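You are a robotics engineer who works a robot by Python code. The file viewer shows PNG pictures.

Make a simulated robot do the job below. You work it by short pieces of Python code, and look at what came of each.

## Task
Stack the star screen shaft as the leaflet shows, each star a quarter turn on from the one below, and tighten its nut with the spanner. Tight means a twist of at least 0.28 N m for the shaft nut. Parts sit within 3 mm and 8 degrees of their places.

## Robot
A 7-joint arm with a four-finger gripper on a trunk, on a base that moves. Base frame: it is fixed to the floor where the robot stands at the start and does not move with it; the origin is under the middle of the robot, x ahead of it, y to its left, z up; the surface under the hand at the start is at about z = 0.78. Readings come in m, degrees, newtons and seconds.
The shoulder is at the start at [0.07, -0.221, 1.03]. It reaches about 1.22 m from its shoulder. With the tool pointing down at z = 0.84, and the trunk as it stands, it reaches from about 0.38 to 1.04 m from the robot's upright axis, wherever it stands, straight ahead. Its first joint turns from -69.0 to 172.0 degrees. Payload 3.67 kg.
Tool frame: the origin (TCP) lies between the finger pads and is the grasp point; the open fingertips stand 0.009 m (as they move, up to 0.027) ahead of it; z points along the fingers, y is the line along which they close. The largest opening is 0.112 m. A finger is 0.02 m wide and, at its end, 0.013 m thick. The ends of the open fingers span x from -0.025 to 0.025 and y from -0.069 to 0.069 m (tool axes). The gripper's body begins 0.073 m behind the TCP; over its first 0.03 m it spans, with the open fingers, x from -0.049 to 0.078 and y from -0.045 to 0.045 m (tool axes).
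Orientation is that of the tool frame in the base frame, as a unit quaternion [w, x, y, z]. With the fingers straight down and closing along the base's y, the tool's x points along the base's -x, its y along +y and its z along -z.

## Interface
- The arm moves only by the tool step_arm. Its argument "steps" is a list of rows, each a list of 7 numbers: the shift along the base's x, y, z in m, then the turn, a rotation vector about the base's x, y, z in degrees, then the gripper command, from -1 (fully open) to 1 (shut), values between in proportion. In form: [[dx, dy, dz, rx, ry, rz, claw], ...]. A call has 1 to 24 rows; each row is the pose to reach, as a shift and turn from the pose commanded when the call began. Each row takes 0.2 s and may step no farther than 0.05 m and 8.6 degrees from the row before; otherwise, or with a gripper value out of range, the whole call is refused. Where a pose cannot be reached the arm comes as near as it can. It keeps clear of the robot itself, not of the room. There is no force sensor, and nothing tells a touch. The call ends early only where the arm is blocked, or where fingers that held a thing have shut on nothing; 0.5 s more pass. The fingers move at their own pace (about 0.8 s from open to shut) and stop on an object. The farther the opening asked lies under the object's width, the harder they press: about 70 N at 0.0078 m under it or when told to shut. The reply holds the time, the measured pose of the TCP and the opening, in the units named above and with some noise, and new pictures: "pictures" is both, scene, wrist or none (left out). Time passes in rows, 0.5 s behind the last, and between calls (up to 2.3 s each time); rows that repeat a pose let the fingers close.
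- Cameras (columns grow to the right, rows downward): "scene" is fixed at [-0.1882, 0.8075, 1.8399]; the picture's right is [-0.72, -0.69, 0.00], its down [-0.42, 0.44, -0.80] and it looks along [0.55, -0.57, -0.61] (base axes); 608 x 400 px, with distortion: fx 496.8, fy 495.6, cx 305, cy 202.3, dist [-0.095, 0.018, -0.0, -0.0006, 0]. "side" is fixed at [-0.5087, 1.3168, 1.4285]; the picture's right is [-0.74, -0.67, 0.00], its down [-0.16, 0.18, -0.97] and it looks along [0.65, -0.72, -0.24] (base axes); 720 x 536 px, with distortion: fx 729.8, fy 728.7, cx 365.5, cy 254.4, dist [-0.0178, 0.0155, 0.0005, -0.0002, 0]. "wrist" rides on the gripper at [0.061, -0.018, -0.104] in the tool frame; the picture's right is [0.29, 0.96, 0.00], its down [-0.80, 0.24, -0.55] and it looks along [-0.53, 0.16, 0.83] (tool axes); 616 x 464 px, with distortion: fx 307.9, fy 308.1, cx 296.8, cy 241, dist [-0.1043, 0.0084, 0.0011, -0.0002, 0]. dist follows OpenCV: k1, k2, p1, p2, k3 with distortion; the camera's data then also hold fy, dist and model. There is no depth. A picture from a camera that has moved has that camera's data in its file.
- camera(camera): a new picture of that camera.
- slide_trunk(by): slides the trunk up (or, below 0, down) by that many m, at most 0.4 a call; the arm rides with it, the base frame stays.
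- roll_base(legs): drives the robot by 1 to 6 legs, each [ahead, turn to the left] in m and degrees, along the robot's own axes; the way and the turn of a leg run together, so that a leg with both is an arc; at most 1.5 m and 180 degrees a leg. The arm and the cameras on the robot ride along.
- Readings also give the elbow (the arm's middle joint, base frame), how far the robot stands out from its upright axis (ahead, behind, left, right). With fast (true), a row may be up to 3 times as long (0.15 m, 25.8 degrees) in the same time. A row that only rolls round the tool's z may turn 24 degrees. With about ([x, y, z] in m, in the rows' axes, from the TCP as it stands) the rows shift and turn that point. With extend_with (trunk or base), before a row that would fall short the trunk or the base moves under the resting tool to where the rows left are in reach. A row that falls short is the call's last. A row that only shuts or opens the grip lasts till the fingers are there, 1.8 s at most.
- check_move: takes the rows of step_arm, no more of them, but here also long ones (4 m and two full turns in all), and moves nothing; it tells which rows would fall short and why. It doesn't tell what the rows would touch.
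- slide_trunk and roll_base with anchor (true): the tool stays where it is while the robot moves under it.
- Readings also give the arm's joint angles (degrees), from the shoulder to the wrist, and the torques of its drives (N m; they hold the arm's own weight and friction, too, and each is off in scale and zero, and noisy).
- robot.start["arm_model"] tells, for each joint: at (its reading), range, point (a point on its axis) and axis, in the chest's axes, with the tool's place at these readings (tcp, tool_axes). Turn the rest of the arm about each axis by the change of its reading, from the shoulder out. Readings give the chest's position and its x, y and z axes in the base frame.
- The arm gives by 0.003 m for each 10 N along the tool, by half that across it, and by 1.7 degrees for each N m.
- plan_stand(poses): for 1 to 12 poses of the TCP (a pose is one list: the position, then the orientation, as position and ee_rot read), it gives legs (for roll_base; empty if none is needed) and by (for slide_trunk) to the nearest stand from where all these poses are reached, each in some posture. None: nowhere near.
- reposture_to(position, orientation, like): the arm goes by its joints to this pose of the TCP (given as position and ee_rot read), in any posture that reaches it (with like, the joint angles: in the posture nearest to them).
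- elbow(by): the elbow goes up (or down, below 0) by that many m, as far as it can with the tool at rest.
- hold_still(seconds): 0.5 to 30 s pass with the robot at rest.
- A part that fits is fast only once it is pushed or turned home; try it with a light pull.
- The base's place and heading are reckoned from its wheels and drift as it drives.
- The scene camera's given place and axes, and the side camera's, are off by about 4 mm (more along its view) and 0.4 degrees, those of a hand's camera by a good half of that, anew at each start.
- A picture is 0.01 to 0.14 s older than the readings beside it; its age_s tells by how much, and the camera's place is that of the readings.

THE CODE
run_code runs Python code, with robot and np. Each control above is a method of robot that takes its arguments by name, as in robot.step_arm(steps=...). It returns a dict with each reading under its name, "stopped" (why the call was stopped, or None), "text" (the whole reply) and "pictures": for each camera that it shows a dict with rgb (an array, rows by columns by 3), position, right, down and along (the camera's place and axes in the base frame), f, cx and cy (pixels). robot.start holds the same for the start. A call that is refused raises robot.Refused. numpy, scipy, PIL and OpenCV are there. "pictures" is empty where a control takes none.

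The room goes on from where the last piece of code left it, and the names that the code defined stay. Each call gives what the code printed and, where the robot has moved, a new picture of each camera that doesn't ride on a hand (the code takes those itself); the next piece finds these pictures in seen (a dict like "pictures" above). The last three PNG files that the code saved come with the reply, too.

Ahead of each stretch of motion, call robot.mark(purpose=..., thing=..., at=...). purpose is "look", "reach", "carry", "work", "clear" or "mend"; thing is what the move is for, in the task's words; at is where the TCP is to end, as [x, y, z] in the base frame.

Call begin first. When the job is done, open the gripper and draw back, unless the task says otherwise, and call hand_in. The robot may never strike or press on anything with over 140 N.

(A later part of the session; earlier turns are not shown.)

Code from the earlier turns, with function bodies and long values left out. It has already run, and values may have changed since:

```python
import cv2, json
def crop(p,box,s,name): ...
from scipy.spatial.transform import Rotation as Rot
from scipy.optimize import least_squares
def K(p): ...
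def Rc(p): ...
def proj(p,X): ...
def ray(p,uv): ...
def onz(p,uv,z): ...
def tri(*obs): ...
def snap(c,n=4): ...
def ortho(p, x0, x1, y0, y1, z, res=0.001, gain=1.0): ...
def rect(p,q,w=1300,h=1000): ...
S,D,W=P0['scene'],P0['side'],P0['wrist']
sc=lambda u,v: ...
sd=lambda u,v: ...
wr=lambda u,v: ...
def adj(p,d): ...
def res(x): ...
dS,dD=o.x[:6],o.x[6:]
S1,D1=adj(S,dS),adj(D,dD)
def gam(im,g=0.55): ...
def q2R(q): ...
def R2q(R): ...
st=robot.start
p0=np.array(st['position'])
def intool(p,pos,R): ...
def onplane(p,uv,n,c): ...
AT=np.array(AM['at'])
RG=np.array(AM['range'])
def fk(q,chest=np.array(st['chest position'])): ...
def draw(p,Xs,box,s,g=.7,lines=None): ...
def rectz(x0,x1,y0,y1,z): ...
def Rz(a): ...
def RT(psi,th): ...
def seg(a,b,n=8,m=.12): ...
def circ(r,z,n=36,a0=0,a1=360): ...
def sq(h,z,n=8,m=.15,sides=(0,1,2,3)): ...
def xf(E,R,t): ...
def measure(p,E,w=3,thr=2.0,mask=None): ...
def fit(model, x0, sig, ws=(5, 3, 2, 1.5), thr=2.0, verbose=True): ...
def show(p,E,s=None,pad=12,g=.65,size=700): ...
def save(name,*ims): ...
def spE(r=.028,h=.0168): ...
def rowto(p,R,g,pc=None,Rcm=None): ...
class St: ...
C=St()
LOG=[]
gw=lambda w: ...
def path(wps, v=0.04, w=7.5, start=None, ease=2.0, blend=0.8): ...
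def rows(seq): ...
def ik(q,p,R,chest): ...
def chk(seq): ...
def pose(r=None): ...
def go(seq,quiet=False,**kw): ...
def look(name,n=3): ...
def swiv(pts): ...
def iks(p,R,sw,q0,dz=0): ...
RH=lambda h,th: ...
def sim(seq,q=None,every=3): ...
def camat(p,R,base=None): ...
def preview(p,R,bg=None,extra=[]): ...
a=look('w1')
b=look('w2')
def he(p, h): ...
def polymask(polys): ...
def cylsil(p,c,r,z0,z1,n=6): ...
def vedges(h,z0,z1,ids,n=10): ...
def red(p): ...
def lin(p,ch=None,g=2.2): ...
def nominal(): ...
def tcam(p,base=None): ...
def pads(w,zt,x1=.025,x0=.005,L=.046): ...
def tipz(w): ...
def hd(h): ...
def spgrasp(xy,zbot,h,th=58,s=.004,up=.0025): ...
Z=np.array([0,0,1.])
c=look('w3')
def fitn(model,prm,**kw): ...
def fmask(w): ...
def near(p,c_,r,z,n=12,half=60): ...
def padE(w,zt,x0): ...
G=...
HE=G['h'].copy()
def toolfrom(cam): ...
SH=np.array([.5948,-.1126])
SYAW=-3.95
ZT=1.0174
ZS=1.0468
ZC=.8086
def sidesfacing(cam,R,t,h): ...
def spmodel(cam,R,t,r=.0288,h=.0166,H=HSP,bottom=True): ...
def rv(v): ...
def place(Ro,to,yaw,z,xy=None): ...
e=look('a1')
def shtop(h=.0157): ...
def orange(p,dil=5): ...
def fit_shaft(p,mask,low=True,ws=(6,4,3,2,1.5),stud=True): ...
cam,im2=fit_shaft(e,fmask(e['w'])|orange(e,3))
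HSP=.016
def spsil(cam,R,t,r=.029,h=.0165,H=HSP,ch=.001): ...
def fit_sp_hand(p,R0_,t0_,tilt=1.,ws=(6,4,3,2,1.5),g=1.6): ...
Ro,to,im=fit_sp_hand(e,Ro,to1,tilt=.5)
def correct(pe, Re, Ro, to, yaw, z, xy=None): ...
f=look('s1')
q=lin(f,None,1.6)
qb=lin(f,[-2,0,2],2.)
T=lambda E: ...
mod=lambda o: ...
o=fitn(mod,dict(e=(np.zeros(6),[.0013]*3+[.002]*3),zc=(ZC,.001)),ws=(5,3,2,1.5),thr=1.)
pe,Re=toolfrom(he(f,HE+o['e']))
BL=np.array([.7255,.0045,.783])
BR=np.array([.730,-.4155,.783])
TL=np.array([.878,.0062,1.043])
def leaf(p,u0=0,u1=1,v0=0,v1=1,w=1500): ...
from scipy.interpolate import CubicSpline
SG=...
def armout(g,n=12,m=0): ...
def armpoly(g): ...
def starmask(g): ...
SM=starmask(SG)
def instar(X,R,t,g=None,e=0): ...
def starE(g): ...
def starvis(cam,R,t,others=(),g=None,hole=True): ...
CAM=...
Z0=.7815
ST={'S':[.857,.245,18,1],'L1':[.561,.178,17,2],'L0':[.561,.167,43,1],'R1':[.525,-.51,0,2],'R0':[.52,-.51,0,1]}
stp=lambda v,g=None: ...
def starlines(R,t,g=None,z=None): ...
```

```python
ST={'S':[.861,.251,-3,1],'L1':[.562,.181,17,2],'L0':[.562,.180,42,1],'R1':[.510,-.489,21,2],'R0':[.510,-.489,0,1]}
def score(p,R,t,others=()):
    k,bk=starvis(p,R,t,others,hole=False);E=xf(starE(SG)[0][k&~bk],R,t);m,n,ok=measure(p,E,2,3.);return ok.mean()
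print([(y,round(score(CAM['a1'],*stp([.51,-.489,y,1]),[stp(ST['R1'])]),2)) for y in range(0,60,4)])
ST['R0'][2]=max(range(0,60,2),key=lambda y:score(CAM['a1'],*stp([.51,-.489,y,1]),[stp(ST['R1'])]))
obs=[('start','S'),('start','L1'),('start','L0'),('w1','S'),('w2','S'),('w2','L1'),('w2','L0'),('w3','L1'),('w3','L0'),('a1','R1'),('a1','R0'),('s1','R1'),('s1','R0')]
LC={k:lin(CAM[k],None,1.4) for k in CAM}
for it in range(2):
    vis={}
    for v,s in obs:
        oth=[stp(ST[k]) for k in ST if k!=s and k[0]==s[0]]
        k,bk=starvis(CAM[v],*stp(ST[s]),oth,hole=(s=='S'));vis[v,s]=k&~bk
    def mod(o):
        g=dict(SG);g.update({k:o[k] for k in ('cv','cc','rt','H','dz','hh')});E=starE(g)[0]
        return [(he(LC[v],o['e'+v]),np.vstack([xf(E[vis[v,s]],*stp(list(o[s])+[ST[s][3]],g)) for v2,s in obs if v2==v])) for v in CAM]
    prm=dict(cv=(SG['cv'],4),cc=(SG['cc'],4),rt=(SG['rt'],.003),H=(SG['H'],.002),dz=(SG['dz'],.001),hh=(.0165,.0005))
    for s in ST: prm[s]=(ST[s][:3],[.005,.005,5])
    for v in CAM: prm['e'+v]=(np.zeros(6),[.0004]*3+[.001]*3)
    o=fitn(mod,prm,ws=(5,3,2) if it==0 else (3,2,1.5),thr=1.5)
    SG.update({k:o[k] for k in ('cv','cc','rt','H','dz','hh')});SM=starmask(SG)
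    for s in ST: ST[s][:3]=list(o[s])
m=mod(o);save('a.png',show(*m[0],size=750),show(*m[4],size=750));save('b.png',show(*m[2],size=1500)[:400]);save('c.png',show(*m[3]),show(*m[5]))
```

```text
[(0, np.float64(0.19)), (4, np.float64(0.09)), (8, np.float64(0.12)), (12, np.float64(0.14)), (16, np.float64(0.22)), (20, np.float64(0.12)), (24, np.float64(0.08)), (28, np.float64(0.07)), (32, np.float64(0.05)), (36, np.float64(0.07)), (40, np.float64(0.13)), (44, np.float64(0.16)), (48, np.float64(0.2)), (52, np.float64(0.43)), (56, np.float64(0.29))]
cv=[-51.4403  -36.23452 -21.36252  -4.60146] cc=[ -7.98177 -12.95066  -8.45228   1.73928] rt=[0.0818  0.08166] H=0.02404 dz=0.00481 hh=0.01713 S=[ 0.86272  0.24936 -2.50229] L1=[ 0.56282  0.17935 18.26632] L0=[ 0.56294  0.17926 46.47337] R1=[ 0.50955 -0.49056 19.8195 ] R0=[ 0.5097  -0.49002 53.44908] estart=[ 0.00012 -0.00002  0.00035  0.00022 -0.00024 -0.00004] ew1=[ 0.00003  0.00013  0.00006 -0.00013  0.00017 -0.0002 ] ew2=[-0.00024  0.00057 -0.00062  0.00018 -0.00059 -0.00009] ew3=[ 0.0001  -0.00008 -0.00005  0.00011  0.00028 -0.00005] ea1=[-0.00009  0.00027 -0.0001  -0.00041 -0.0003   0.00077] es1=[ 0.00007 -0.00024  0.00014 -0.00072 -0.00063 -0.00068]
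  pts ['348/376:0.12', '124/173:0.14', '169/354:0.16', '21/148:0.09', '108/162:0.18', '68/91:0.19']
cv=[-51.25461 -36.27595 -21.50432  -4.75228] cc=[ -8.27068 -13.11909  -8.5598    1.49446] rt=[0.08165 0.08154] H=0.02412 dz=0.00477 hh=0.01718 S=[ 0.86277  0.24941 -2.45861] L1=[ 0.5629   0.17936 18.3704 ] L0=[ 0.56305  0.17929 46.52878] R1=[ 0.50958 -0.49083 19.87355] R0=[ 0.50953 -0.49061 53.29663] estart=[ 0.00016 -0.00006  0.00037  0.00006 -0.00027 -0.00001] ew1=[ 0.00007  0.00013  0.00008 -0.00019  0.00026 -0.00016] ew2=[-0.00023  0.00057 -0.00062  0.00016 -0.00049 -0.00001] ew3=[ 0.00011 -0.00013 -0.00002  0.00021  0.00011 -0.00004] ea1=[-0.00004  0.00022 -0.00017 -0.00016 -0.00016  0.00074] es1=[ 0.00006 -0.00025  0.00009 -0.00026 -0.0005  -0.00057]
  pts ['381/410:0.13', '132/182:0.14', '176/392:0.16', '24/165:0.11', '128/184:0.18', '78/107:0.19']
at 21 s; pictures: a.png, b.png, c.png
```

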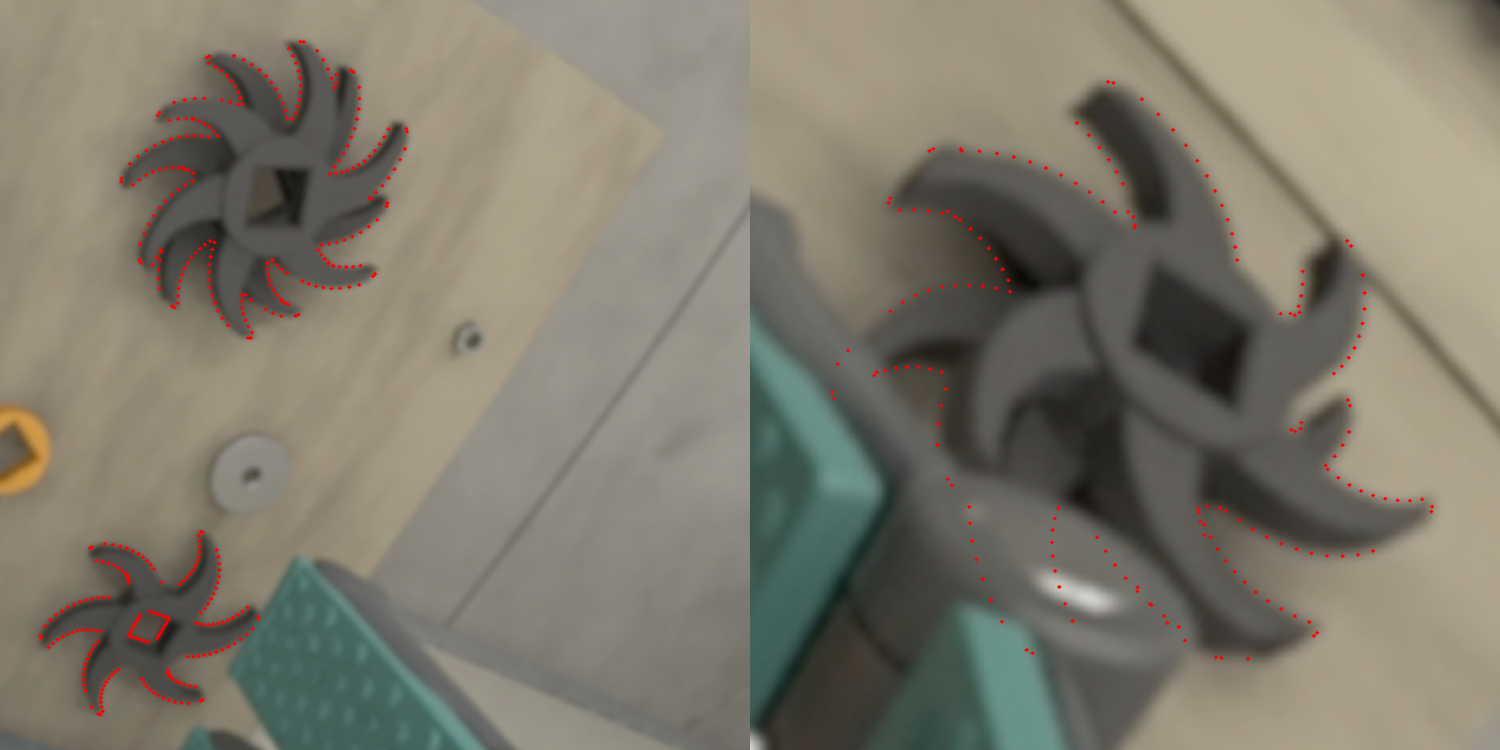

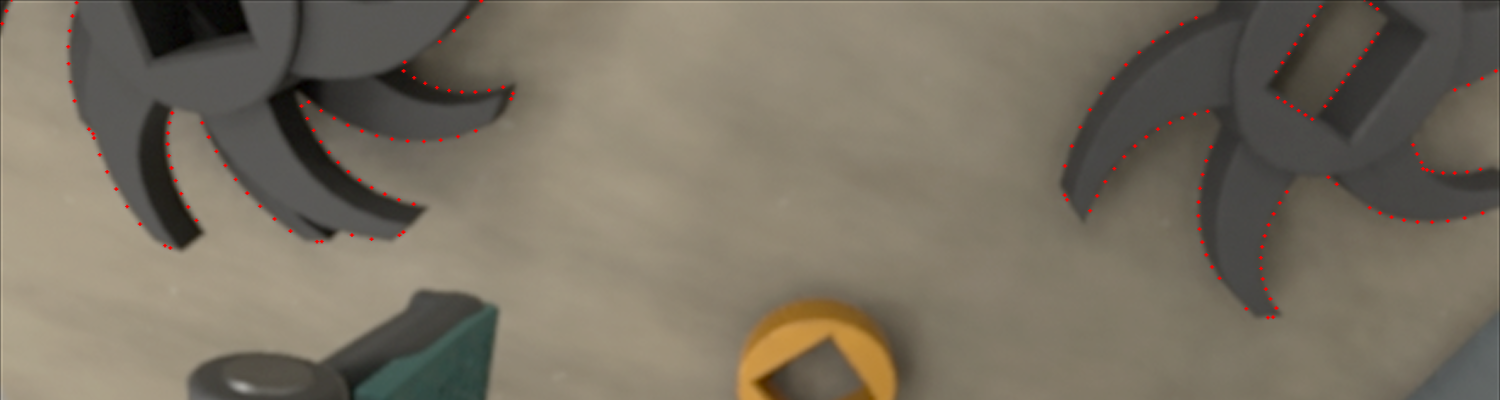

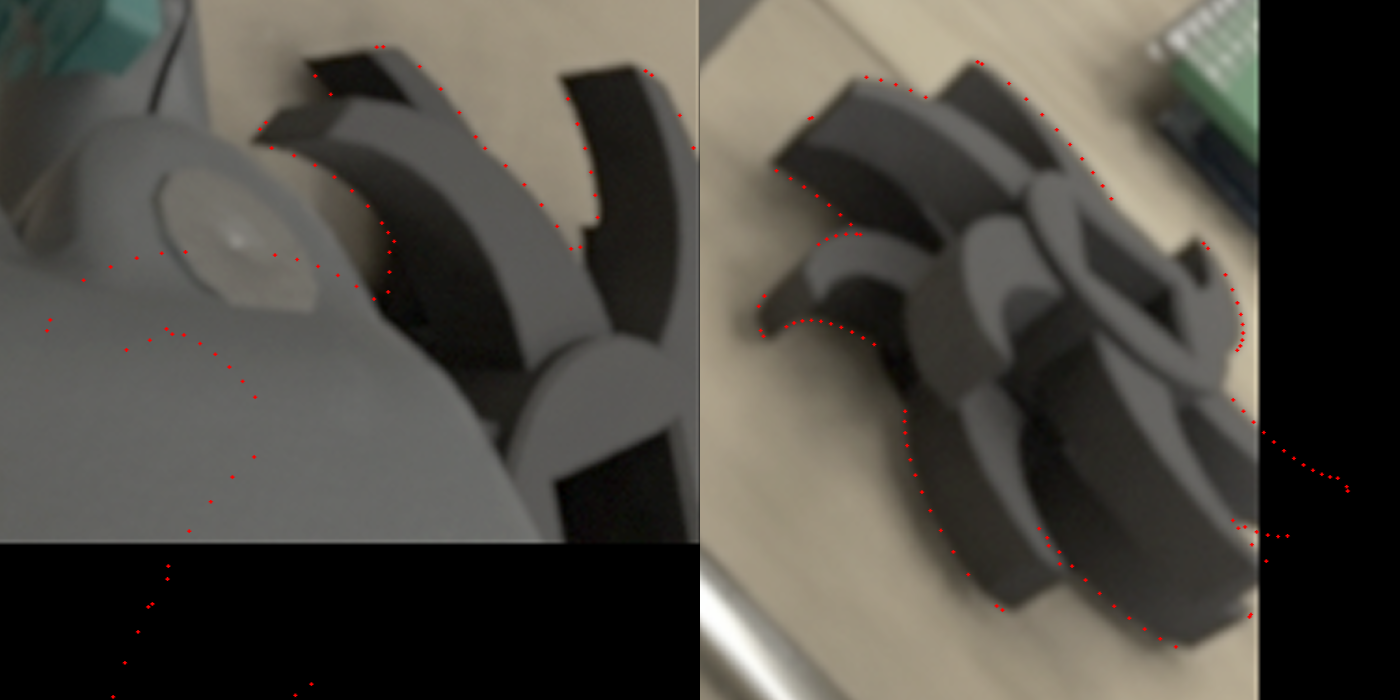

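```python
import matplotlib; matplotlib.use('Agg')
```

```text
Traceback (most recent call last):
  File "code27", line 2, in <module>
    import matplotlib; matplotlib.use('Agg')
    ^^^^^^^^^^^^^^^^^
ModuleNotFoundError: No module named 'matplotlib'
at 21 s; pictures: none, as the robot has not moved
```

```python
def dense(g):
    o=armout(g,200);A,B=o[0][0][-1],o[1][0][-1]
    return np.vstack([o[0][0],A+(B-A)*np.linspace(0,1,30)[:,None],o[1][0][::-1]])
AP=dense(SG)
def gripcalc(u0,al):
    P=AP@Rz(al)[:2,:2];u=P[:,0]-u0;m=((u>=0)&(u<=.02))|((u>=.03)&(u<=.05));return P[m,1].min(),P[m,1].max()
ims=[]
for u0 in (.030,.034,.038,.042,.046):
    als=np.arange(-15,45,.25);ws_=[np.diff(gripcalc(u0,al))[0] for al in als];al=als[np.argmin(ws_)];lo,hi=gripcalc(u0,al)
    print(u0,al,round(lo,4),round(hi,4),round(hi-lo,4))
    im=np.full((500,320,3),255,np.uint8);px=lambda P:np.round(np.c_[80-P[:,1]*2600+30,330-P[:,0]*2600]).astype(np.int32)
    for k in range(6): cv2.fillPoly(im,[px(AP@Rz(al+60*k)[:2,:2])],(90,90,90))
    cv2.fillPoly(im,[px(circ(.032,0)[:,:2])],(60,60,60));cv2.fillPoly(im,[px(rectz(-.0165,.0165,-.0165,.0165,0)[:,:2]@Rz(al)[:2,:2])],(255,255,255))
    for ua in (u0,u0+.03):
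        for v0,v1,col in ((hi,hi+.013,(0,160,0)),(lo-.013,lo,(0,160,0)),(hi+.005,hi+.018,(255,0,0)),(lo-.018,lo-.005,(255,0,0))): cv2.polylines(im,[px(rectz(ua,ua+.02,v0,v1,0)[:,:2])],True,col)
    ims.append(im)
save('a.png',*ims)
```

```text
0.03 44.75 -0.0627 -0.0462 0.0165
0.034 44.75 -0.0627 -0.0495 0.0132
0.038 44.75 -0.0627 -0.0518 0.0109
0.042 44.75 -0.0627 -0.0535 0.0092
0.046 44.75 -0.0627 -0.0546 0.008
at 21 s; pictures: a.png
```

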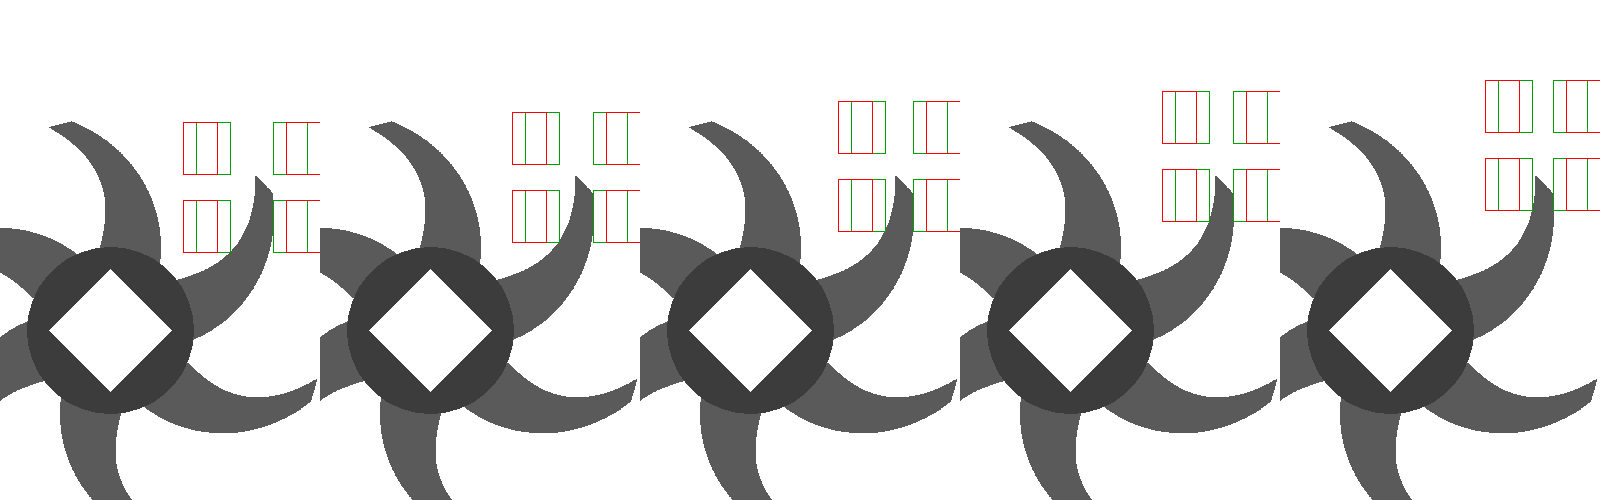

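```python
U0=.0375
def gripal(u0):
    best=None
    for al in np.arange(5,25,.1):
        P=AP@Rz(al)[:2,:2];u=P[:,0]-u0;d_=abs(P[(u>=0)&(u<.02),1].max()-P[u>.03,1].max())
        if best is None or d_<best[0]: best=(d_,al)
    return best[1]
AL=gripal(U0);lo,hi=gripcalc(U0,AL);VC=(lo+hi)/2;P=AP@Rz(AL)[:2,:2];print(AL,lo,hi,hi-lo,P[P[:,1].argmin()])
im=np.full((464,464,3),255,np.uint8);px=lambda P:np.round(np.c_[170-P[:,1]*4000,400-P[:,0]*4000]).astype(np.int32)
for k in range(6): cv2.fillPoly(im,[px(AP@Rz(AL+60*k)[:2,:2])],(90,90,90))
cv2.fillPoly(im,[px(circ(.032,0)[:,:2])],(60,60,60))
for ua in (U0,U0+.03):
    for v0,v1,col in ((hi,hi+.013,(0,160,0)),(lo-.013,lo,(0,160,0)),(hi+.003,hi+.016,(255,0,0)),(lo-.016,lo-.003,(255,0,0))): cv2.polylines(im,[px(rectz(ua,ua+.02,v0,v1,0)[:,:2])],True,col)
TS=11
def stargrasp(v,k,up):
    hx=v[2]+60*k+AL;R=RT(hx,-TS);zs=Z0+(v[3]-1)*SG['H']
    corner=np.array([v[0],v[1],zs+up+.05*np.sin(np.radians(TS))])+Rz(hx)@[U0-.0005,VC,0]
    return corner-R@[-.025,0,tipz(.02)],R,hx
pg,Rg,hx=stargrasp(ST['L1'],-1,0.);print(pg,hx)
def pv(p,R,w,L):
    c_=camat(p,R);c_['rgb']=np.where(fmask(w)[...,None],40,200).repeat(3,2).astype(np.uint8)
    return draw(c_,L,(0,0,616,464),1)
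Rs_,ts_=stp(ST['L1']);Ro_,to_=Rg.T@Rs_,Rg.T@(ts_-pg);pp,Rp=place(Ro_,to_,SYAW,ZT+.03)
shl=[rectz(-h,h,-h,h,z)@Rz(SYAW).T+[*SH,0] for h,z in ((.075,.791),(.016,ZT),(.016,.828),(.004,ZS))]+[circ(.035,ZC,30,0,359)[:,:3]+[*SH,0]]
save('a.png',im,pv(pg+.035*Z,Rg,.028,starlines(Rs_,ts_)));save('b.png',pv(pp,Rp,.02,starlines(Rz(SYAW),np.r_[SH,ZT+.03])+shl))
```

```text
16.29999999999996 -0.04051314292958305 -0.020836728608254692 0.01967641432132836 [ 0.04349885 -0.04051314]
[0.61001707 0.12311925 0.83667132] -25.32960484521839
at 21 s; pictures: a.png, b.png
```

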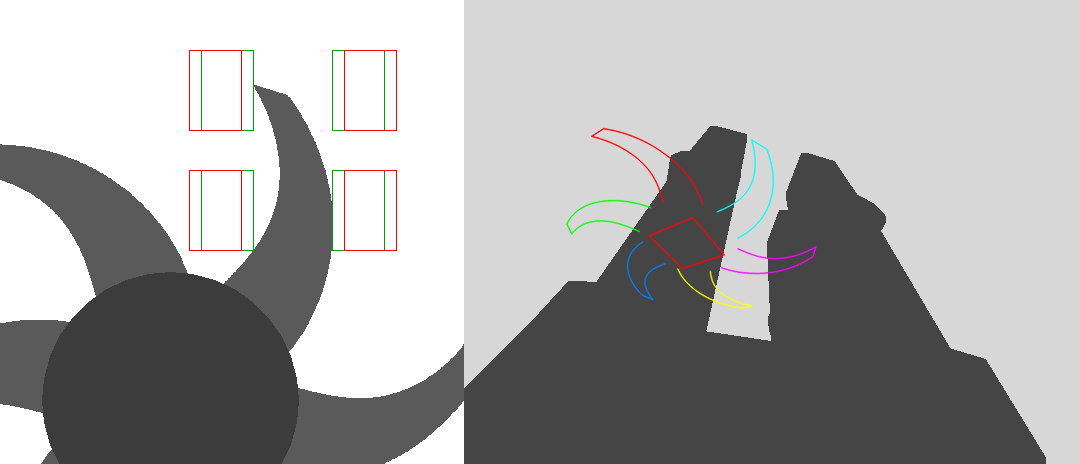

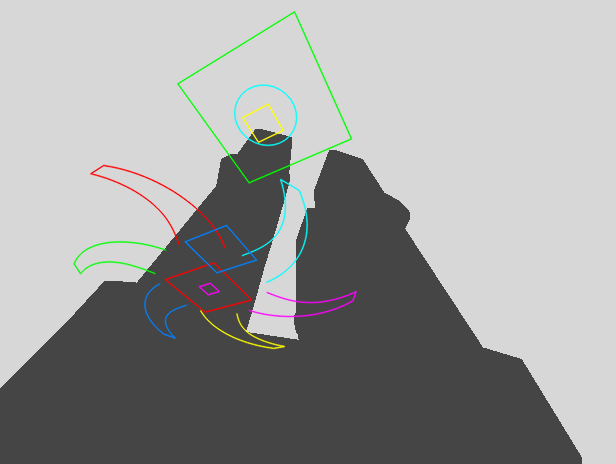

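```python
U0=.0365;AL=gripal(U0);lo,hi=gripcalc(U0,AL);VC=(lo+hi)/2;print(AL,hi-lo,VC)
def box(x0,x1,y0,y1,z0,z1,d=.006):
    g=np.meshgrid(*[np.linspace(a_,b_,max(2,int(abs(b_-a_)/d)+1)) for a_,b_ in ((x0,x1),(y0,y1),(z0,z1))],indexing='ij');m=np.ones(g[0].shape,bool);m[1:-1,1:-1,1:-1]=False
    return np.stack([k[m] for k in g],-1)
sph=np.random.RandomState(0).randn(300,3);sph/=np.linalg.norm(sph,axis=1,keepdims=True)
BODY=np.vstack([box(-.049,.04,-.045,.045,-.14,-.073),box(.04,.09,-.04,.005,-.135,-.095),box(-.035,.035,-.035,.035,-.2,-.14,.01),sph*.052+[0,0,-.2215]])
def fingers(w):
    zt=tipz(w);return np.vstack([box(-.025,.025,s*w/2,s*(w/2+.013),zt-.042,zt,.005) for s in(-1,1)]+[box(-.028,.028,s*w/2,s*(w/2+.019),zt-.06,zt-.042,.005) for s in(-1,1)])
STACK=[.828,0]  # top of stack, has stars
LN=np.cross(BR-BL,TL-BL);LN/=np.linalg.norm(LN)
def dcyl(X,c_,r,z): return np.hypot(np.maximum(np.hypot(*(X[:,:2]-c_).T)-r,0),np.maximum(X[:,2]-z,0)).min()
def dists(X):
    o={};q=np.abs((X[:,:2]-SH)@Rz(SYAW)[:2,:2])-.016
    o['shaft']=min(np.sqrt(np.sum(np.maximum(q,0)**2,1)+np.maximum(X[:,2]-ZT,0)**2).min(),dcyl(X,SH,.005,ZS))
    o['stack']=dcyl(X,SH,.082 if STACK[1] else .029,STACK[0]-.004*STACK[1])
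    for k,v in ST.items(): o[k]=dcyl(X,np.array(v[:2]),.082,Z0+v[3]*SG['H']-.004)
    ev=(TL-BL)/np.linalg.norm(TL-BL);v=(X-BL)@ev
    o['leaf']=np.sqrt(np.maximum((X-BL)@LN,0)**2+np.maximum(np.abs(X[:,1]+.205)-.212,0)**2+np.maximum(X[:,2]-1.045,0)**2).min()
    o['table']=X[:,2].min()-Z0;o['board']=((np.array([.975,.08])-X[:,:2])@hd(SYAW)[:2]).min()
    return o
def clear(seq,held=None,lim=.04):
    best={}
    for i,(p,R,g) in enumerate(seq):
        for nm,X in (('body',BODY),('fing',fingers(max(.02,(1-g)*.056)))) + ((('held',held),) if held is not None else ()):
            for k,v in dists(X@R.T+p).items():
                if v<best.get((nm,k),(lim,))[0]: best[nm,k]=(round(float(v),4),i)
    print(len(seq),best)
print(LN)
pg,Rg,hx=stargrasp(ST['L1'],-1,0.)
seq=[(C.p+.002*Z,C.R,gw(.066)),(C.p+.004*Z,C.R,gw(.072))]
seq+=path([(C.p-.055*hd(-51.7)+.04*Z,None,gw(.072),.025),((.575,.05,.93),RT(-38,22),gw(.04)),(pg+.05*Z,Rg,gw(.0255)),(pg+.03*Z,Rg,gw(.0255),.02)],start=seq[-1])
clear(seq);chk(seq);sim(seq)
```

```text
14.899999999999965 0.020572655592631297 -0.02916683451729111
[-0.86250996 -0.00924118  0.50595569]
18 {('body', 'shaft'): (0.0161, 1), ('fing', 'shaft'): (0.0087, 0), ('fing', 'stack'): (0.0027, 0), ('fing', 'table'): (0.0285, 0), ('fing', 'L1'): (0.0102, 17), ('fing', 'L0'): (0.034, 17)}
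18 every row is in reach
2 [ 0.587 -0.105  0.85 ] [135.   1.  40. 131.  83.  84. 165.] elb [ 0.46 -0.21  1.38] sw 28 d_shaft 0.151
5 [ 0.559 -0.059  0.885] [138.   1.  47. 131.  90.  85. 162.] elb [ 0.44 -0.2   1.4 ] sw 30 d_shaft 0.173
8 [0.568 0.004 0.911] [136.  10.  55. 126.  97.  77. 145.] elb [ 0.44 -0.28  1.39] sw 40 d_shaft 0.209
11 [0.581 0.063 0.923] [130.  15.  63. 119. 106.  72. 128.] elb [ 0.47 -0.33  1.35] sw 50 d_shaft 0.194
14 [0.601 0.108 0.896] [119.  18.  68. 109. 117.  70. 110.] elb [ 0.52 -0.35  1.26] sw 61 d_shaft 0.136
17 [0.608 0.124 0.867] [113.  17.  69. 106. 120.  69. 104.] elb [ 0.54 -0.34  1.22] sw 65 d_shaft 0.101
at 21 s; pictures: scene, side
```

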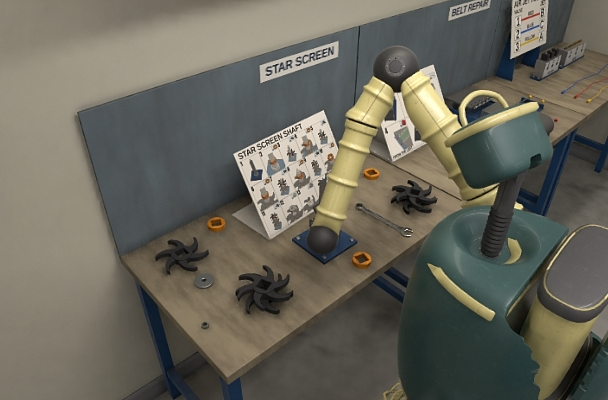

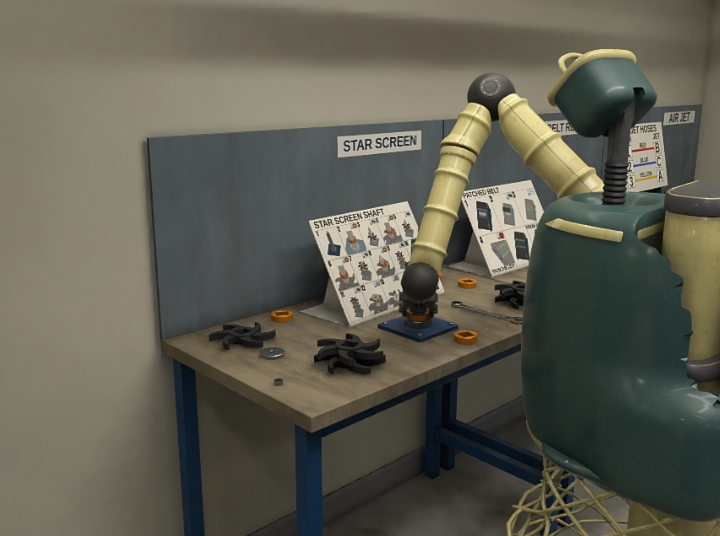

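```python
for r,p,R,g in LOG: print(np.round(r['joint angles']),round(swiv(fk(np.array(r['joint angles']))[2])))
SEQS=[];prev=(p0,RT(180,0),-1)
for i,(r,p,R,g) in enumerate(LOG):
    wp=[(p,R,g)]
    if i==2: wp=[((.742,.14,.905),RH(-88,35)@Rz(87),g)]+wp
    SEQS.append(path(wp,start=prev));prev=(p,R,g)
QS=[np.array(st['joint angles'])]+[np.array(l[0]['joint angles']) for l in LOG]
CH=np.array([.0007,-.0002,1.031]);MID=RG.mean(1);HALF=np.diff(RG,axis=1)[:,0]/2
def ikw(q,p,R,wt,k):
    q=np.array(q,float)
    for i in range(6):
        a,Ra,pts,axs=fk(q,CH); e=np.r_[p-a,Rot.from_matrix(R@Ra.T).as_rotvec()]
        J=np.vstack([np.cross(axs,a-pts).T,axs.T]); Jp=(J/wt).T@np.linalg.inv((J/wt)@J.T+1e-6*np.eye(6))
        dq=np.degrees(Jp@e)*(.5 if i==0 else 1)
        if i==0: dq+=(np.eye(7)-Jp@J)@(-k*(q-AT))
        q+=dq
        if i>0 and np.linalg.norm(e)<3e-3: break
    return q
def pred(x):
    wt=np.exp(np.r_[0,x[0],x[1],0,x[2],x[3],x[4]]);out=[]
    for s,qa,qb in zip(SEQS,QS[:-1],QS[1:]):
        q=qa
        for p,R,g in s: q=ikw(q,p,R,wt,x[5]*.02)
        out.append(swiv(fk(q)[2])-swiv(fk(qb)[2]))
    return np.r_[out,x*.3]
print(pred(np.zeros(6)).round(1))
o=least_squares(pred,np.zeros(6),diff_step=None,x_scale=1,max_nfev=12);print(o.x.round(2),o.fun.round(1));XW=o.x
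def sim(seq,q=None,every=4):
    q=np.array(C.last['joint angles']) if q is None else q;dm=9;wt=np.exp(np.r_[0,XW[0],XW[1],0,XW[2:5]])
    for i,(p,R,g) in enumerate(seq):
        q=ikw(q,p,R,wt,XW[5]*.02);pts=fk(q,CH)[2]; f=pts[3]+(pts[5]-pts[3])*np.linspace(0,1,30)[:,None]
        dm=min(dm,np.sqrt(np.sum((f[:,:2]-SH)**2,1)+np.maximum(f[:,2]-1.047,0)**2).min())
        if i%every==every-1 or i==len(seq)-1: print(i,p.round(3),q.round(0),'elb',pts[3].round(2),'sw %.0f'%swiv(pts),'d_shaft %.3f'%dm);dm=9
    return q
sim(seq+[(pg,Rg,0)])
```

```text
[144.  22.  60. 102. 134.  83. -46.] 48
[130.  -3.  51.  84. 133.  77. -27.] 36
[118. -19.  39.  72. 115. 102. 150.] 26
[116. -19.  38.  72. 114. 101. 151.] 26
[153.  12.  48. 128.  96.  89. 141.] 29
[152.  12.  47. 129.  94.  88. 143.] 29
[134.   2.  39. 131.  83.  84. 164.] 28
[  0.1   0.5 -55.3   0.   -2.3   0.1  -0.    0.    0.    0.    0.    0.    0. ]
[ 0.22 -4.63 -1.41 -5.3  -2.09  2.01] [ 2.7  4.  -2.  -0.6  0.7  1.5  1.1  0.1 -1.4 -0.4 -1.6 -0.6  0.6]
3 [ 0.577 -0.092  0.861] [132.   4.  44. 131.  83.  90. 164.] elb [ 0.47 -0.23  1.36] sw 34 d_shaft 0.147
7 [ 0.564 -0.017  0.903] [134.   9.  55. 128.  92.  84. 151.] elb [ 0.46 -0.27  1.38] sw 41 d_shaft 0.174
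11 [0.581 0.063 0.923] [134.  13.  59. 119. 109.  67. 126.] elb [ 0.45 -0.31  1.37] sw 45 d_shaft 0.203
15 [0.607 0.12  0.886] [127.  12.  56. 106. 133.  59.  97.] elb [ 0.49 -0.3   1.32] sw 47 d_shaft 0.154
18 [0.608 0.124 0.837] [126.   9.  51. 106. 136.  53.  93.] elb [ 0.5  -0.27  1.32] sw 44 d_shaft 0.130
at 21 s; pictures: none, as the robot has not moved
```

```python
def ikl(q,p,R):
    q=np.array(q,float)
    for i in range(20):
        a,Ra,pts,axs=fk(q,CH); e=np.r_[p-a,Rot.from_matrix(R@Ra.T).as_rotvec()]
        if np.linalg.norm(e)<3e-4: break
        J=np.vstack([np.cross(axs,a-pts).T,axs.T]); wt=np.ones(7)
        for j in range(2):
            dq=np.degrees((J/wt).T@np.linalg.solve((J/wt)@J.T+1e-5*np.eye(6),e));dq*=min(1,4/abs(dq).max())
            wt[((q+dq>RG[:,1]-4)&(dq>0))|((q+dq<RG[:,0]+4)&(dq<0))]=1e3
        q+=dq
    return q
def sim(seq,q=None,every=4):
    q=np.array(C.last['joint angles']) if q is None else q;dm=9
    for i,(p,R,g) in enumerate(seq):
        q=ikl(q,p,R);pts=fk(q,CH)[2]; f=pts[3]+(pts[5]-pts[3])*np.linspace(0,1,30)[:,None]
        dm=min(dm,np.sqrt(np.sum((f[:,:2]-SH)**2,1)+np.maximum(f[:,2]-1.047,0)**2).min())
        if i%every==every-1 or i==len(seq)-1: print(i,p.round(3),q.round(0),'elb',pts[3].round(2),'sw %.0f'%swiv(pts),'d_shaft %.3f'%dm);dm=9
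    return q
for k in (0,-1,-2):
    pg,Rg,hx=stargrasp(ST['L1'],k,0.);Rs_,ts_=stp(ST['L1']);Ro_,to_=Rg.T@Rs_,Rg.T@(ts_-pg);pp,Rp=place(Ro_,to_,SYAW,ZT+.07)
    print(k,hx)
    s=path([(C.p-.055*hd(-51.7)+.04*Z,None,None),(pg+.05*Z,Rg,None),(pg,Rg,None)]);q=sim(s,every=99)
    s=path([(pg+.2*Z,None,None),(pp,Rp,None)],start=s[-1]);q=sim(s,q,every=99)
    s=path([(pp-.235*Z,None,None)],start=s[-1]);q=sim(s,q,every=99)
    pd,Rd=spgrasp([.723,-.525],Z0,-55)
    s=path([(pp-.15*Z,None,None),(pd+.05*Z,Rd,None),(pd,Rd,None)],start=s[-1]);q=sim(s,q,every=99)
    s=path([(pd+.2*Z,None,None),(np.r_[SH,1.1],RT(-37,58),None)],start=s[-1]);q=sim(s,q,every=99)
    s=path([(np.r_[SH,.89],RT(-37,58),None)],start=s[-1]);q=sim(s,q,every=99)
```

```text
0 33.27039515478161
18 [0.634 0.191 0.837] [110.   5.  70.  93. 118.  79.  46.] elb [ 0.57 -0.23  1.19] sw 64 d_shaft 0.104
14 [ 0.665 -0.129  1.094] [127.  37.  72. 100. 127.  99.  48.] elb [ 0.42 -0.51  1.28] sw 72 d_shaft 0.112
7 [ 0.665 -0.129  0.859] [114.  39.  64. 108. 114.  82.  51.] elb [ 0.47 -0.52  1.19] sw 69 d_shaft 0.108
17 [ 0.721 -0.521  0.819] [120.  64.  41. 119.  36.  89. 118.] elb [ 0.3  -0.68  1.13] sw 67 d_shaft 0.113
17 [ 0.595 -0.113  1.1  ] [136.  31.  70. 132.  78. 106. 127.] elb [ 0.4  -0.46  1.36] sw 58 d_shaft 0.162
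6 [ 0.595 -0.113  0.89 ] [120.  24.  57. 137.  63. 105. 146.] elb [ 0.5  -0.4   1.26] sw 57 d_shaft 0.138
-1 -26.72960484521839
14 [0.608 0.124 0.837] [112.  17.  68. 106. 118.  67. 104.] elb [ 0.55 -0.34  1.21] sw 64 d_shaft 0.078
14 [ 0.616 -0.181  1.094] [131.  49.  70. 109. 129.  91. 106.] elb [ 0.35 -0.59  1.26] sw 77 d_shaft 0.087
7 [ 0.616 -0.181  0.859] [118.  51.  61. 119. 113.  73. 108.] elb [ 0.39 -0.61  1.18] sw 73 d_shaft 0.116
14 [ 0.721 -0.521  0.819] [123.  62.  37. 119.  37.  87. 120.] elb [ 0.31 -0.67  1.15] sw 65 d_shaft 0.119
17 [ 0.595 -0.113  1.1  ] [139.  30.  67. 132.  80. 104. 127.] elb [ 0.39 -0.45  1.38] sw 54 d_shaft 0.162
6 [ 0.595 -0.113  0.89 ] [123.  22.  55. 137.  64. 103. 147.] elb [ 0.49 -0.39  1.28] sw 54 d_shaft 0.141
-2 -86.72960484521839
14 [0.538 0.112 0.837] [133.  11.  50. 122. 123.  37. 168.] elb [ 0.47 -0.29  1.36] sw 40 d_shaft 0.145
13 [ 0.546 -0.165  1.094] [157.  47.  47. 123. 134.  70. 164.] elb [ 0.24 -0.59  1.36] sw 61 d_shaft 0.151
7 [ 0.546 -0.165  0.859] [149.  36.  26. 133. 119.  38. 168.] elb [ 0.32 -0.51  1.38] sw 43 d_shaft 0.116
16 [ 0.721 -0.521  0.819] [139.  28.   1. 119.  49.  60. 149.] elb [ 0.4  -0.47  1.35] sw 22 d_shaft 0.119
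17 [ 0.595 -0.113  1.1  ] [166.  11.  40. 132.  92.  70. 130.] elb [ 0.22 -0.3   1.52] sw 19 d_shaft 0.162
6 [ 0.595 -0.113  0.89 ] [146.  -1.  34. 137.  74.  70. 160.] elb [ 0.39 -0.19  1.45] sw 17 d_shaft 0.182
at 21 s; pictures: none, as the robot has not moved
```

```python
KK=-2;pg,Rg,hx=stargrasp(ST['L1'],KK,0.)
s1=[(C.p+.003*Z,C.R,gw(.066)),(C.p+.005*Z,C.R,gw(.072))]
s1+=path([(C.p-.06*hd(-51.7)+.04*Z,None,gw(.072),.025),((.535,.05,.925),RT(-68,22),gw(.04)),(pg+.05*Z,Rg,gw(.0255)),(pg+.03*Z,Rg,gw(.0255),.02)],start=s1[-1])
clear(s1);chk(s1+[(pg,Rg,0)])
Rs_,ts_=stp(ST['L1']);Ro_,to_=Rg.T@Rs_,Rg.T@(ts_-pg);pp,Rp=place(Ro_,to_,SYAW,ZT+.07)
t=robot.check_move(steps=rows(s1[1::2]+[(pg,Rg,0),(pg+.2*Z,Rg,0),(pp,Rp,0),(pp-.235*Z,Rp,0)]))['text'];print(t)
assert t.startswith('every')
robot.mark(purpose='reach',thing='star',at=pg.tolist())
go(s1);p=look('L1pre');crop(p,(0,0,616,464),2,'a.png')
sdp=adj(snap('side',3),dD);crop(sdp,(380,280,480,350),10,'b.png')
```

```text
18 {('body', 'shaft'): (0.0161, 1), ('fing', 'shaft'): (0.0087, 0), ('fing', 'stack'): (0.0027, 0), ('fing', 'table'): (0.0295, 0), ('fing', 'L1'): (0.0102, 17), ('fing', 'L0'): (0.034, 17)}
19 every row is in reach
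every row is in reach
t 24.4 p [0.5406 0.114  0.8668] err mm [3.1 1.8 0.1] deg [-0.04 -0.05 -0.18] w 0.0261
  q [127.1, 17.2, 59.1, 120.9, 116.6, 48.0, 172.7] tau [32.88, 2.55, 12.28, -8.97, -0.13, -0.62, 0.24] elb [0.4842, -0.3465, 1.3203] chest [-0.0001, -0.0007, 1.0287]
at 24 s; pictures: scene, side, a.png, b.png
```

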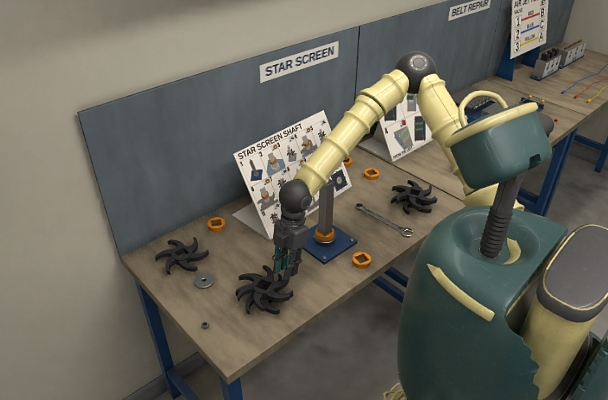

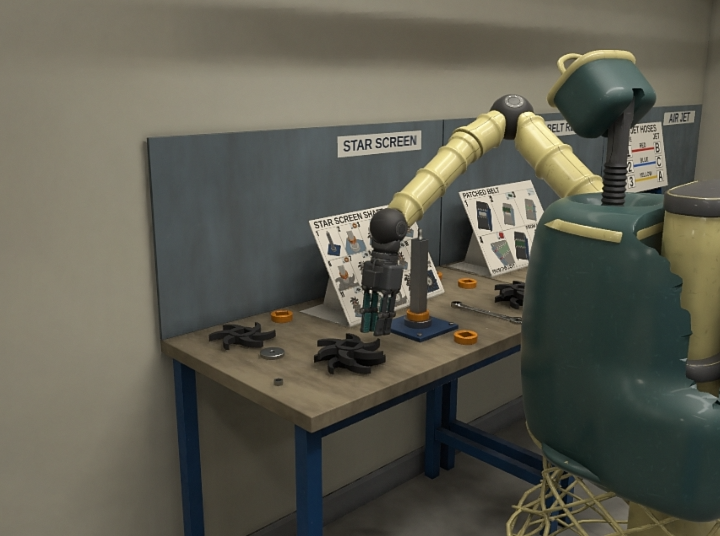

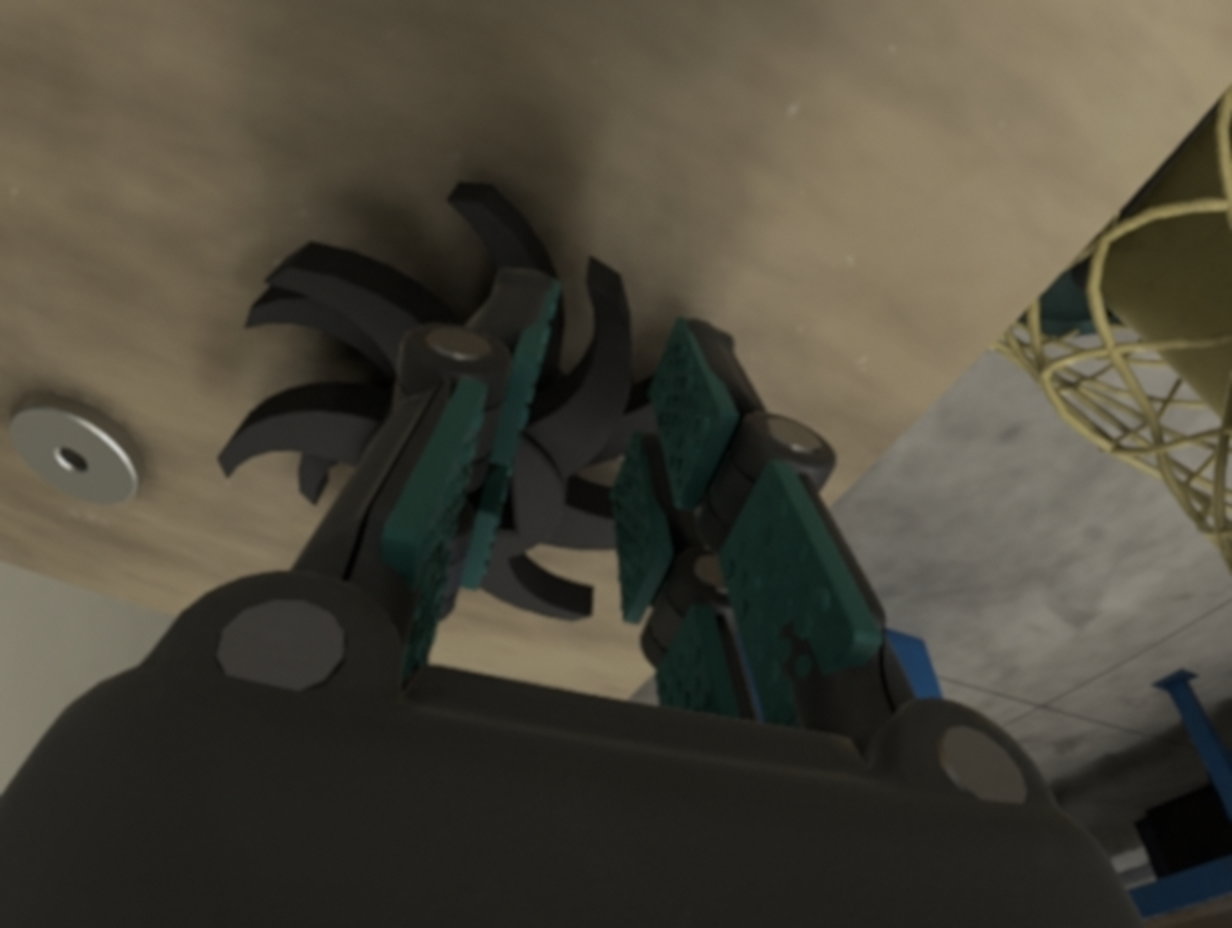

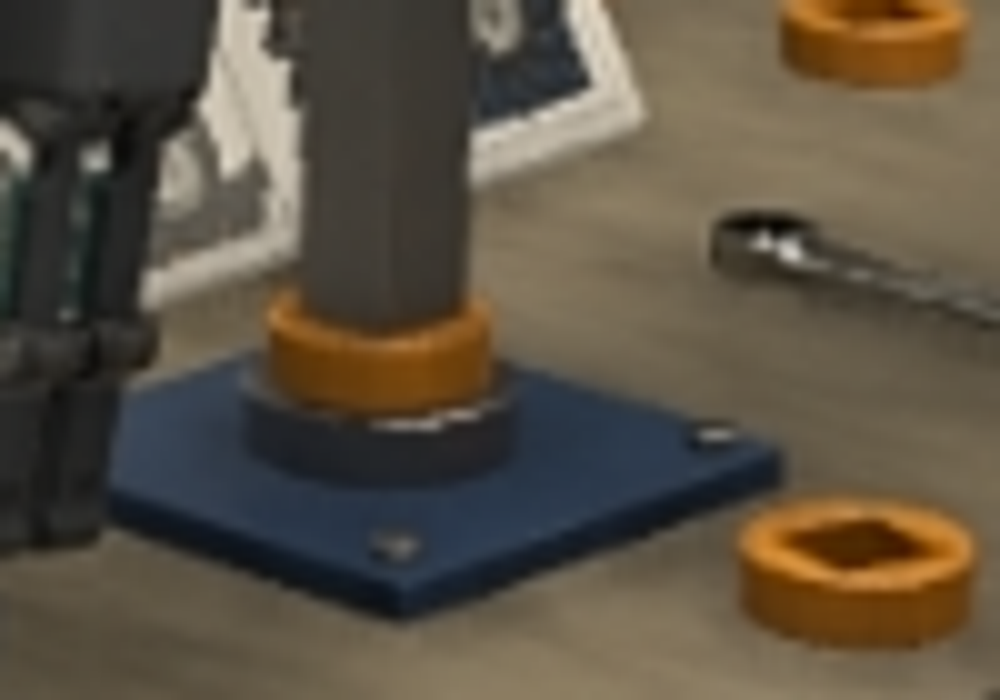

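```python
def locate_on_stars(p,keys,ws=(6,4,3,2,1.5)):
    q=lin(p,None,1.4);q['mask']=fmask(p['w']);c0=he(q,HE);E=[]
    for s in keys:
        k,bk=starvis(c0,*stp(ST[s]),[stp(ST[j]) for j in keys if j!=s],hole=False);E.append(xf(starE(SG)[0][k&~bk],*stp(ST[s])))
    E=np.vstack(E);mod=lambda o:[(he(q,HE+o['e']),E)]
    o=fitn(mod,dict(e=(np.zeros(6),[.002]*3+[.0015]*3)),ws=ws,thr=1.)
    cam=mod(o)[0][0];pe,Re=toolfrom(cam)
    print('tool-cmd',((pe-C.p)*1e3).round(2),Rot.from_matrix(Re@C.R.T).as_rotvec(degrees=True).round(2),' cam-cmd',((toolfrom(c0)[0]-C.p)*1e3).round(2))
    return pe,Re,show(cam,E[measure(cam,E,1.5,1.)[2]],size=900)
pe,Re,im=locate_on_stars(p,['L1','L0']);save('a.png',im)
for r,cp,cR,g in LOG: print(((fk(np.array(r['joint angles']),np.array(r['chest position']))[0]-cp)*1e3).round(1),((np.array(r['position'])-cp)*1e3).round(1),r['trunk travel left (down, up)'],r['chest axes'][0],r['robot x, y, heading'])
```

```text
e=[ 0.0009  -0.00022 -0.00273  0.00016  0.00044  0.00049]
  pts ['107/191:0.18']
tool-cmd [2.98 0.21 2.82] [-0.03  0.05 -0.14]  cam-cmd [3.28 2.51 1.08]
[1.8 2.  1.1] [1.6 0.9 1.1] [-0.478, 0.362] [1.0, 0.0, 0.0001] [-0.0018, 0.0036, 0.2]
[1.8 0.3 2.4] [0.9 1.1 1.7] [-0.478, 0.362] [1.0, 0.0, 0.0001] [-0.0018, 0.0036, 0.2]
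[-0.1  1.6  0.8] [-0.6  1.5  0.5] [-0.478, 0.362] [1.0, 0.0, 0.0001] [-0.0018, 0.0036, 0.2]
[ 0.6 -0.2  1.8] [ 0.2 -0.1  1.3] [-0.478, 0.362] [1.0, 0.0, -0.0002] [-0.0018, 0.0036, 0.2]
[-0.1  1.5  1.7] [-1.4  2.   1.3] [-0.478, 0.362] [1.0, -0.0001, -0.0001] [-0.0018, 0.0036, 0.2]
[-0.1  1.1  1.2] [-1.2  0.4  0.2] [-0.478, 0.362] [1.0, 0.0, -0.0001] [-0.0018, 0.0036, 0.2]
[0.7 1.3 4.3] [0.3 1.2 4.8] [-0.478, 0.362] [1.0, 0.0, 0.0006] [-0.0018, 0.0036, 0.2]
[1.8 0.9 0.5] [3.1 1.8 0.1] [-0.478, 0.362] [1.0, 0.0, -0.0002] [-0.0018, 0.0036, 0.2]
at 24 s; pictures: a.png
```

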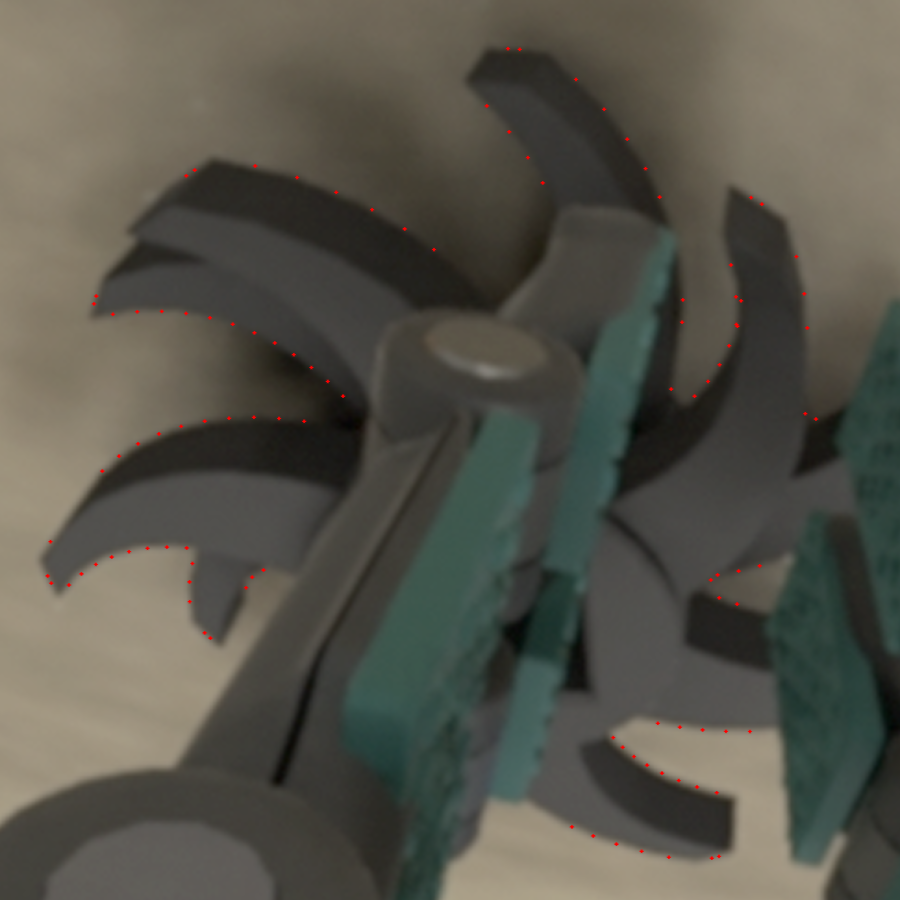

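```python
off=np.array([.0027,.0003,.002]);pq=pg-off
seq=path([(pq+.026*Z,Rg,None,.01),(pq,Rg,None,.013)])+[(pq,Rg,gw(.0122))]
go(seq);p=look('L1g');crop(p,(60,60,440,350),3,'a.png')
pe,Re,im=locate_on_stars(p,['L1','L0']);save('b.png',im)
```

```text
t 25.9 p [0.5354 0.1105 0.8439] err mm [ 0.6 -1.4  9.2] deg [ 0.7  -0.41 -0.46] w 0.0216
  q [130.1, 13.9, 53.1, 122.1, 118.0, 40.3, 171.8] tau [25.21, -2.12, 7.88, -5.23, -0.16, -1.32, 0.11] elb [0.473, -0.3172, 1.3444] chest [-0.0004, -0.0006, 1.0295]
e=[ 0.00181  0.0005  -0.00021  0.00078  0.00088 -0.00038]
  pts ['58/186:0.33']
tool-cmd [ 2.22 -2.58  8.86] [ 0.7  -0.41 -0.41]  cam-cmd [ 4.09 -2.07  8.56]
at 26 s; pictures: scene, side, a.png, b.png
```

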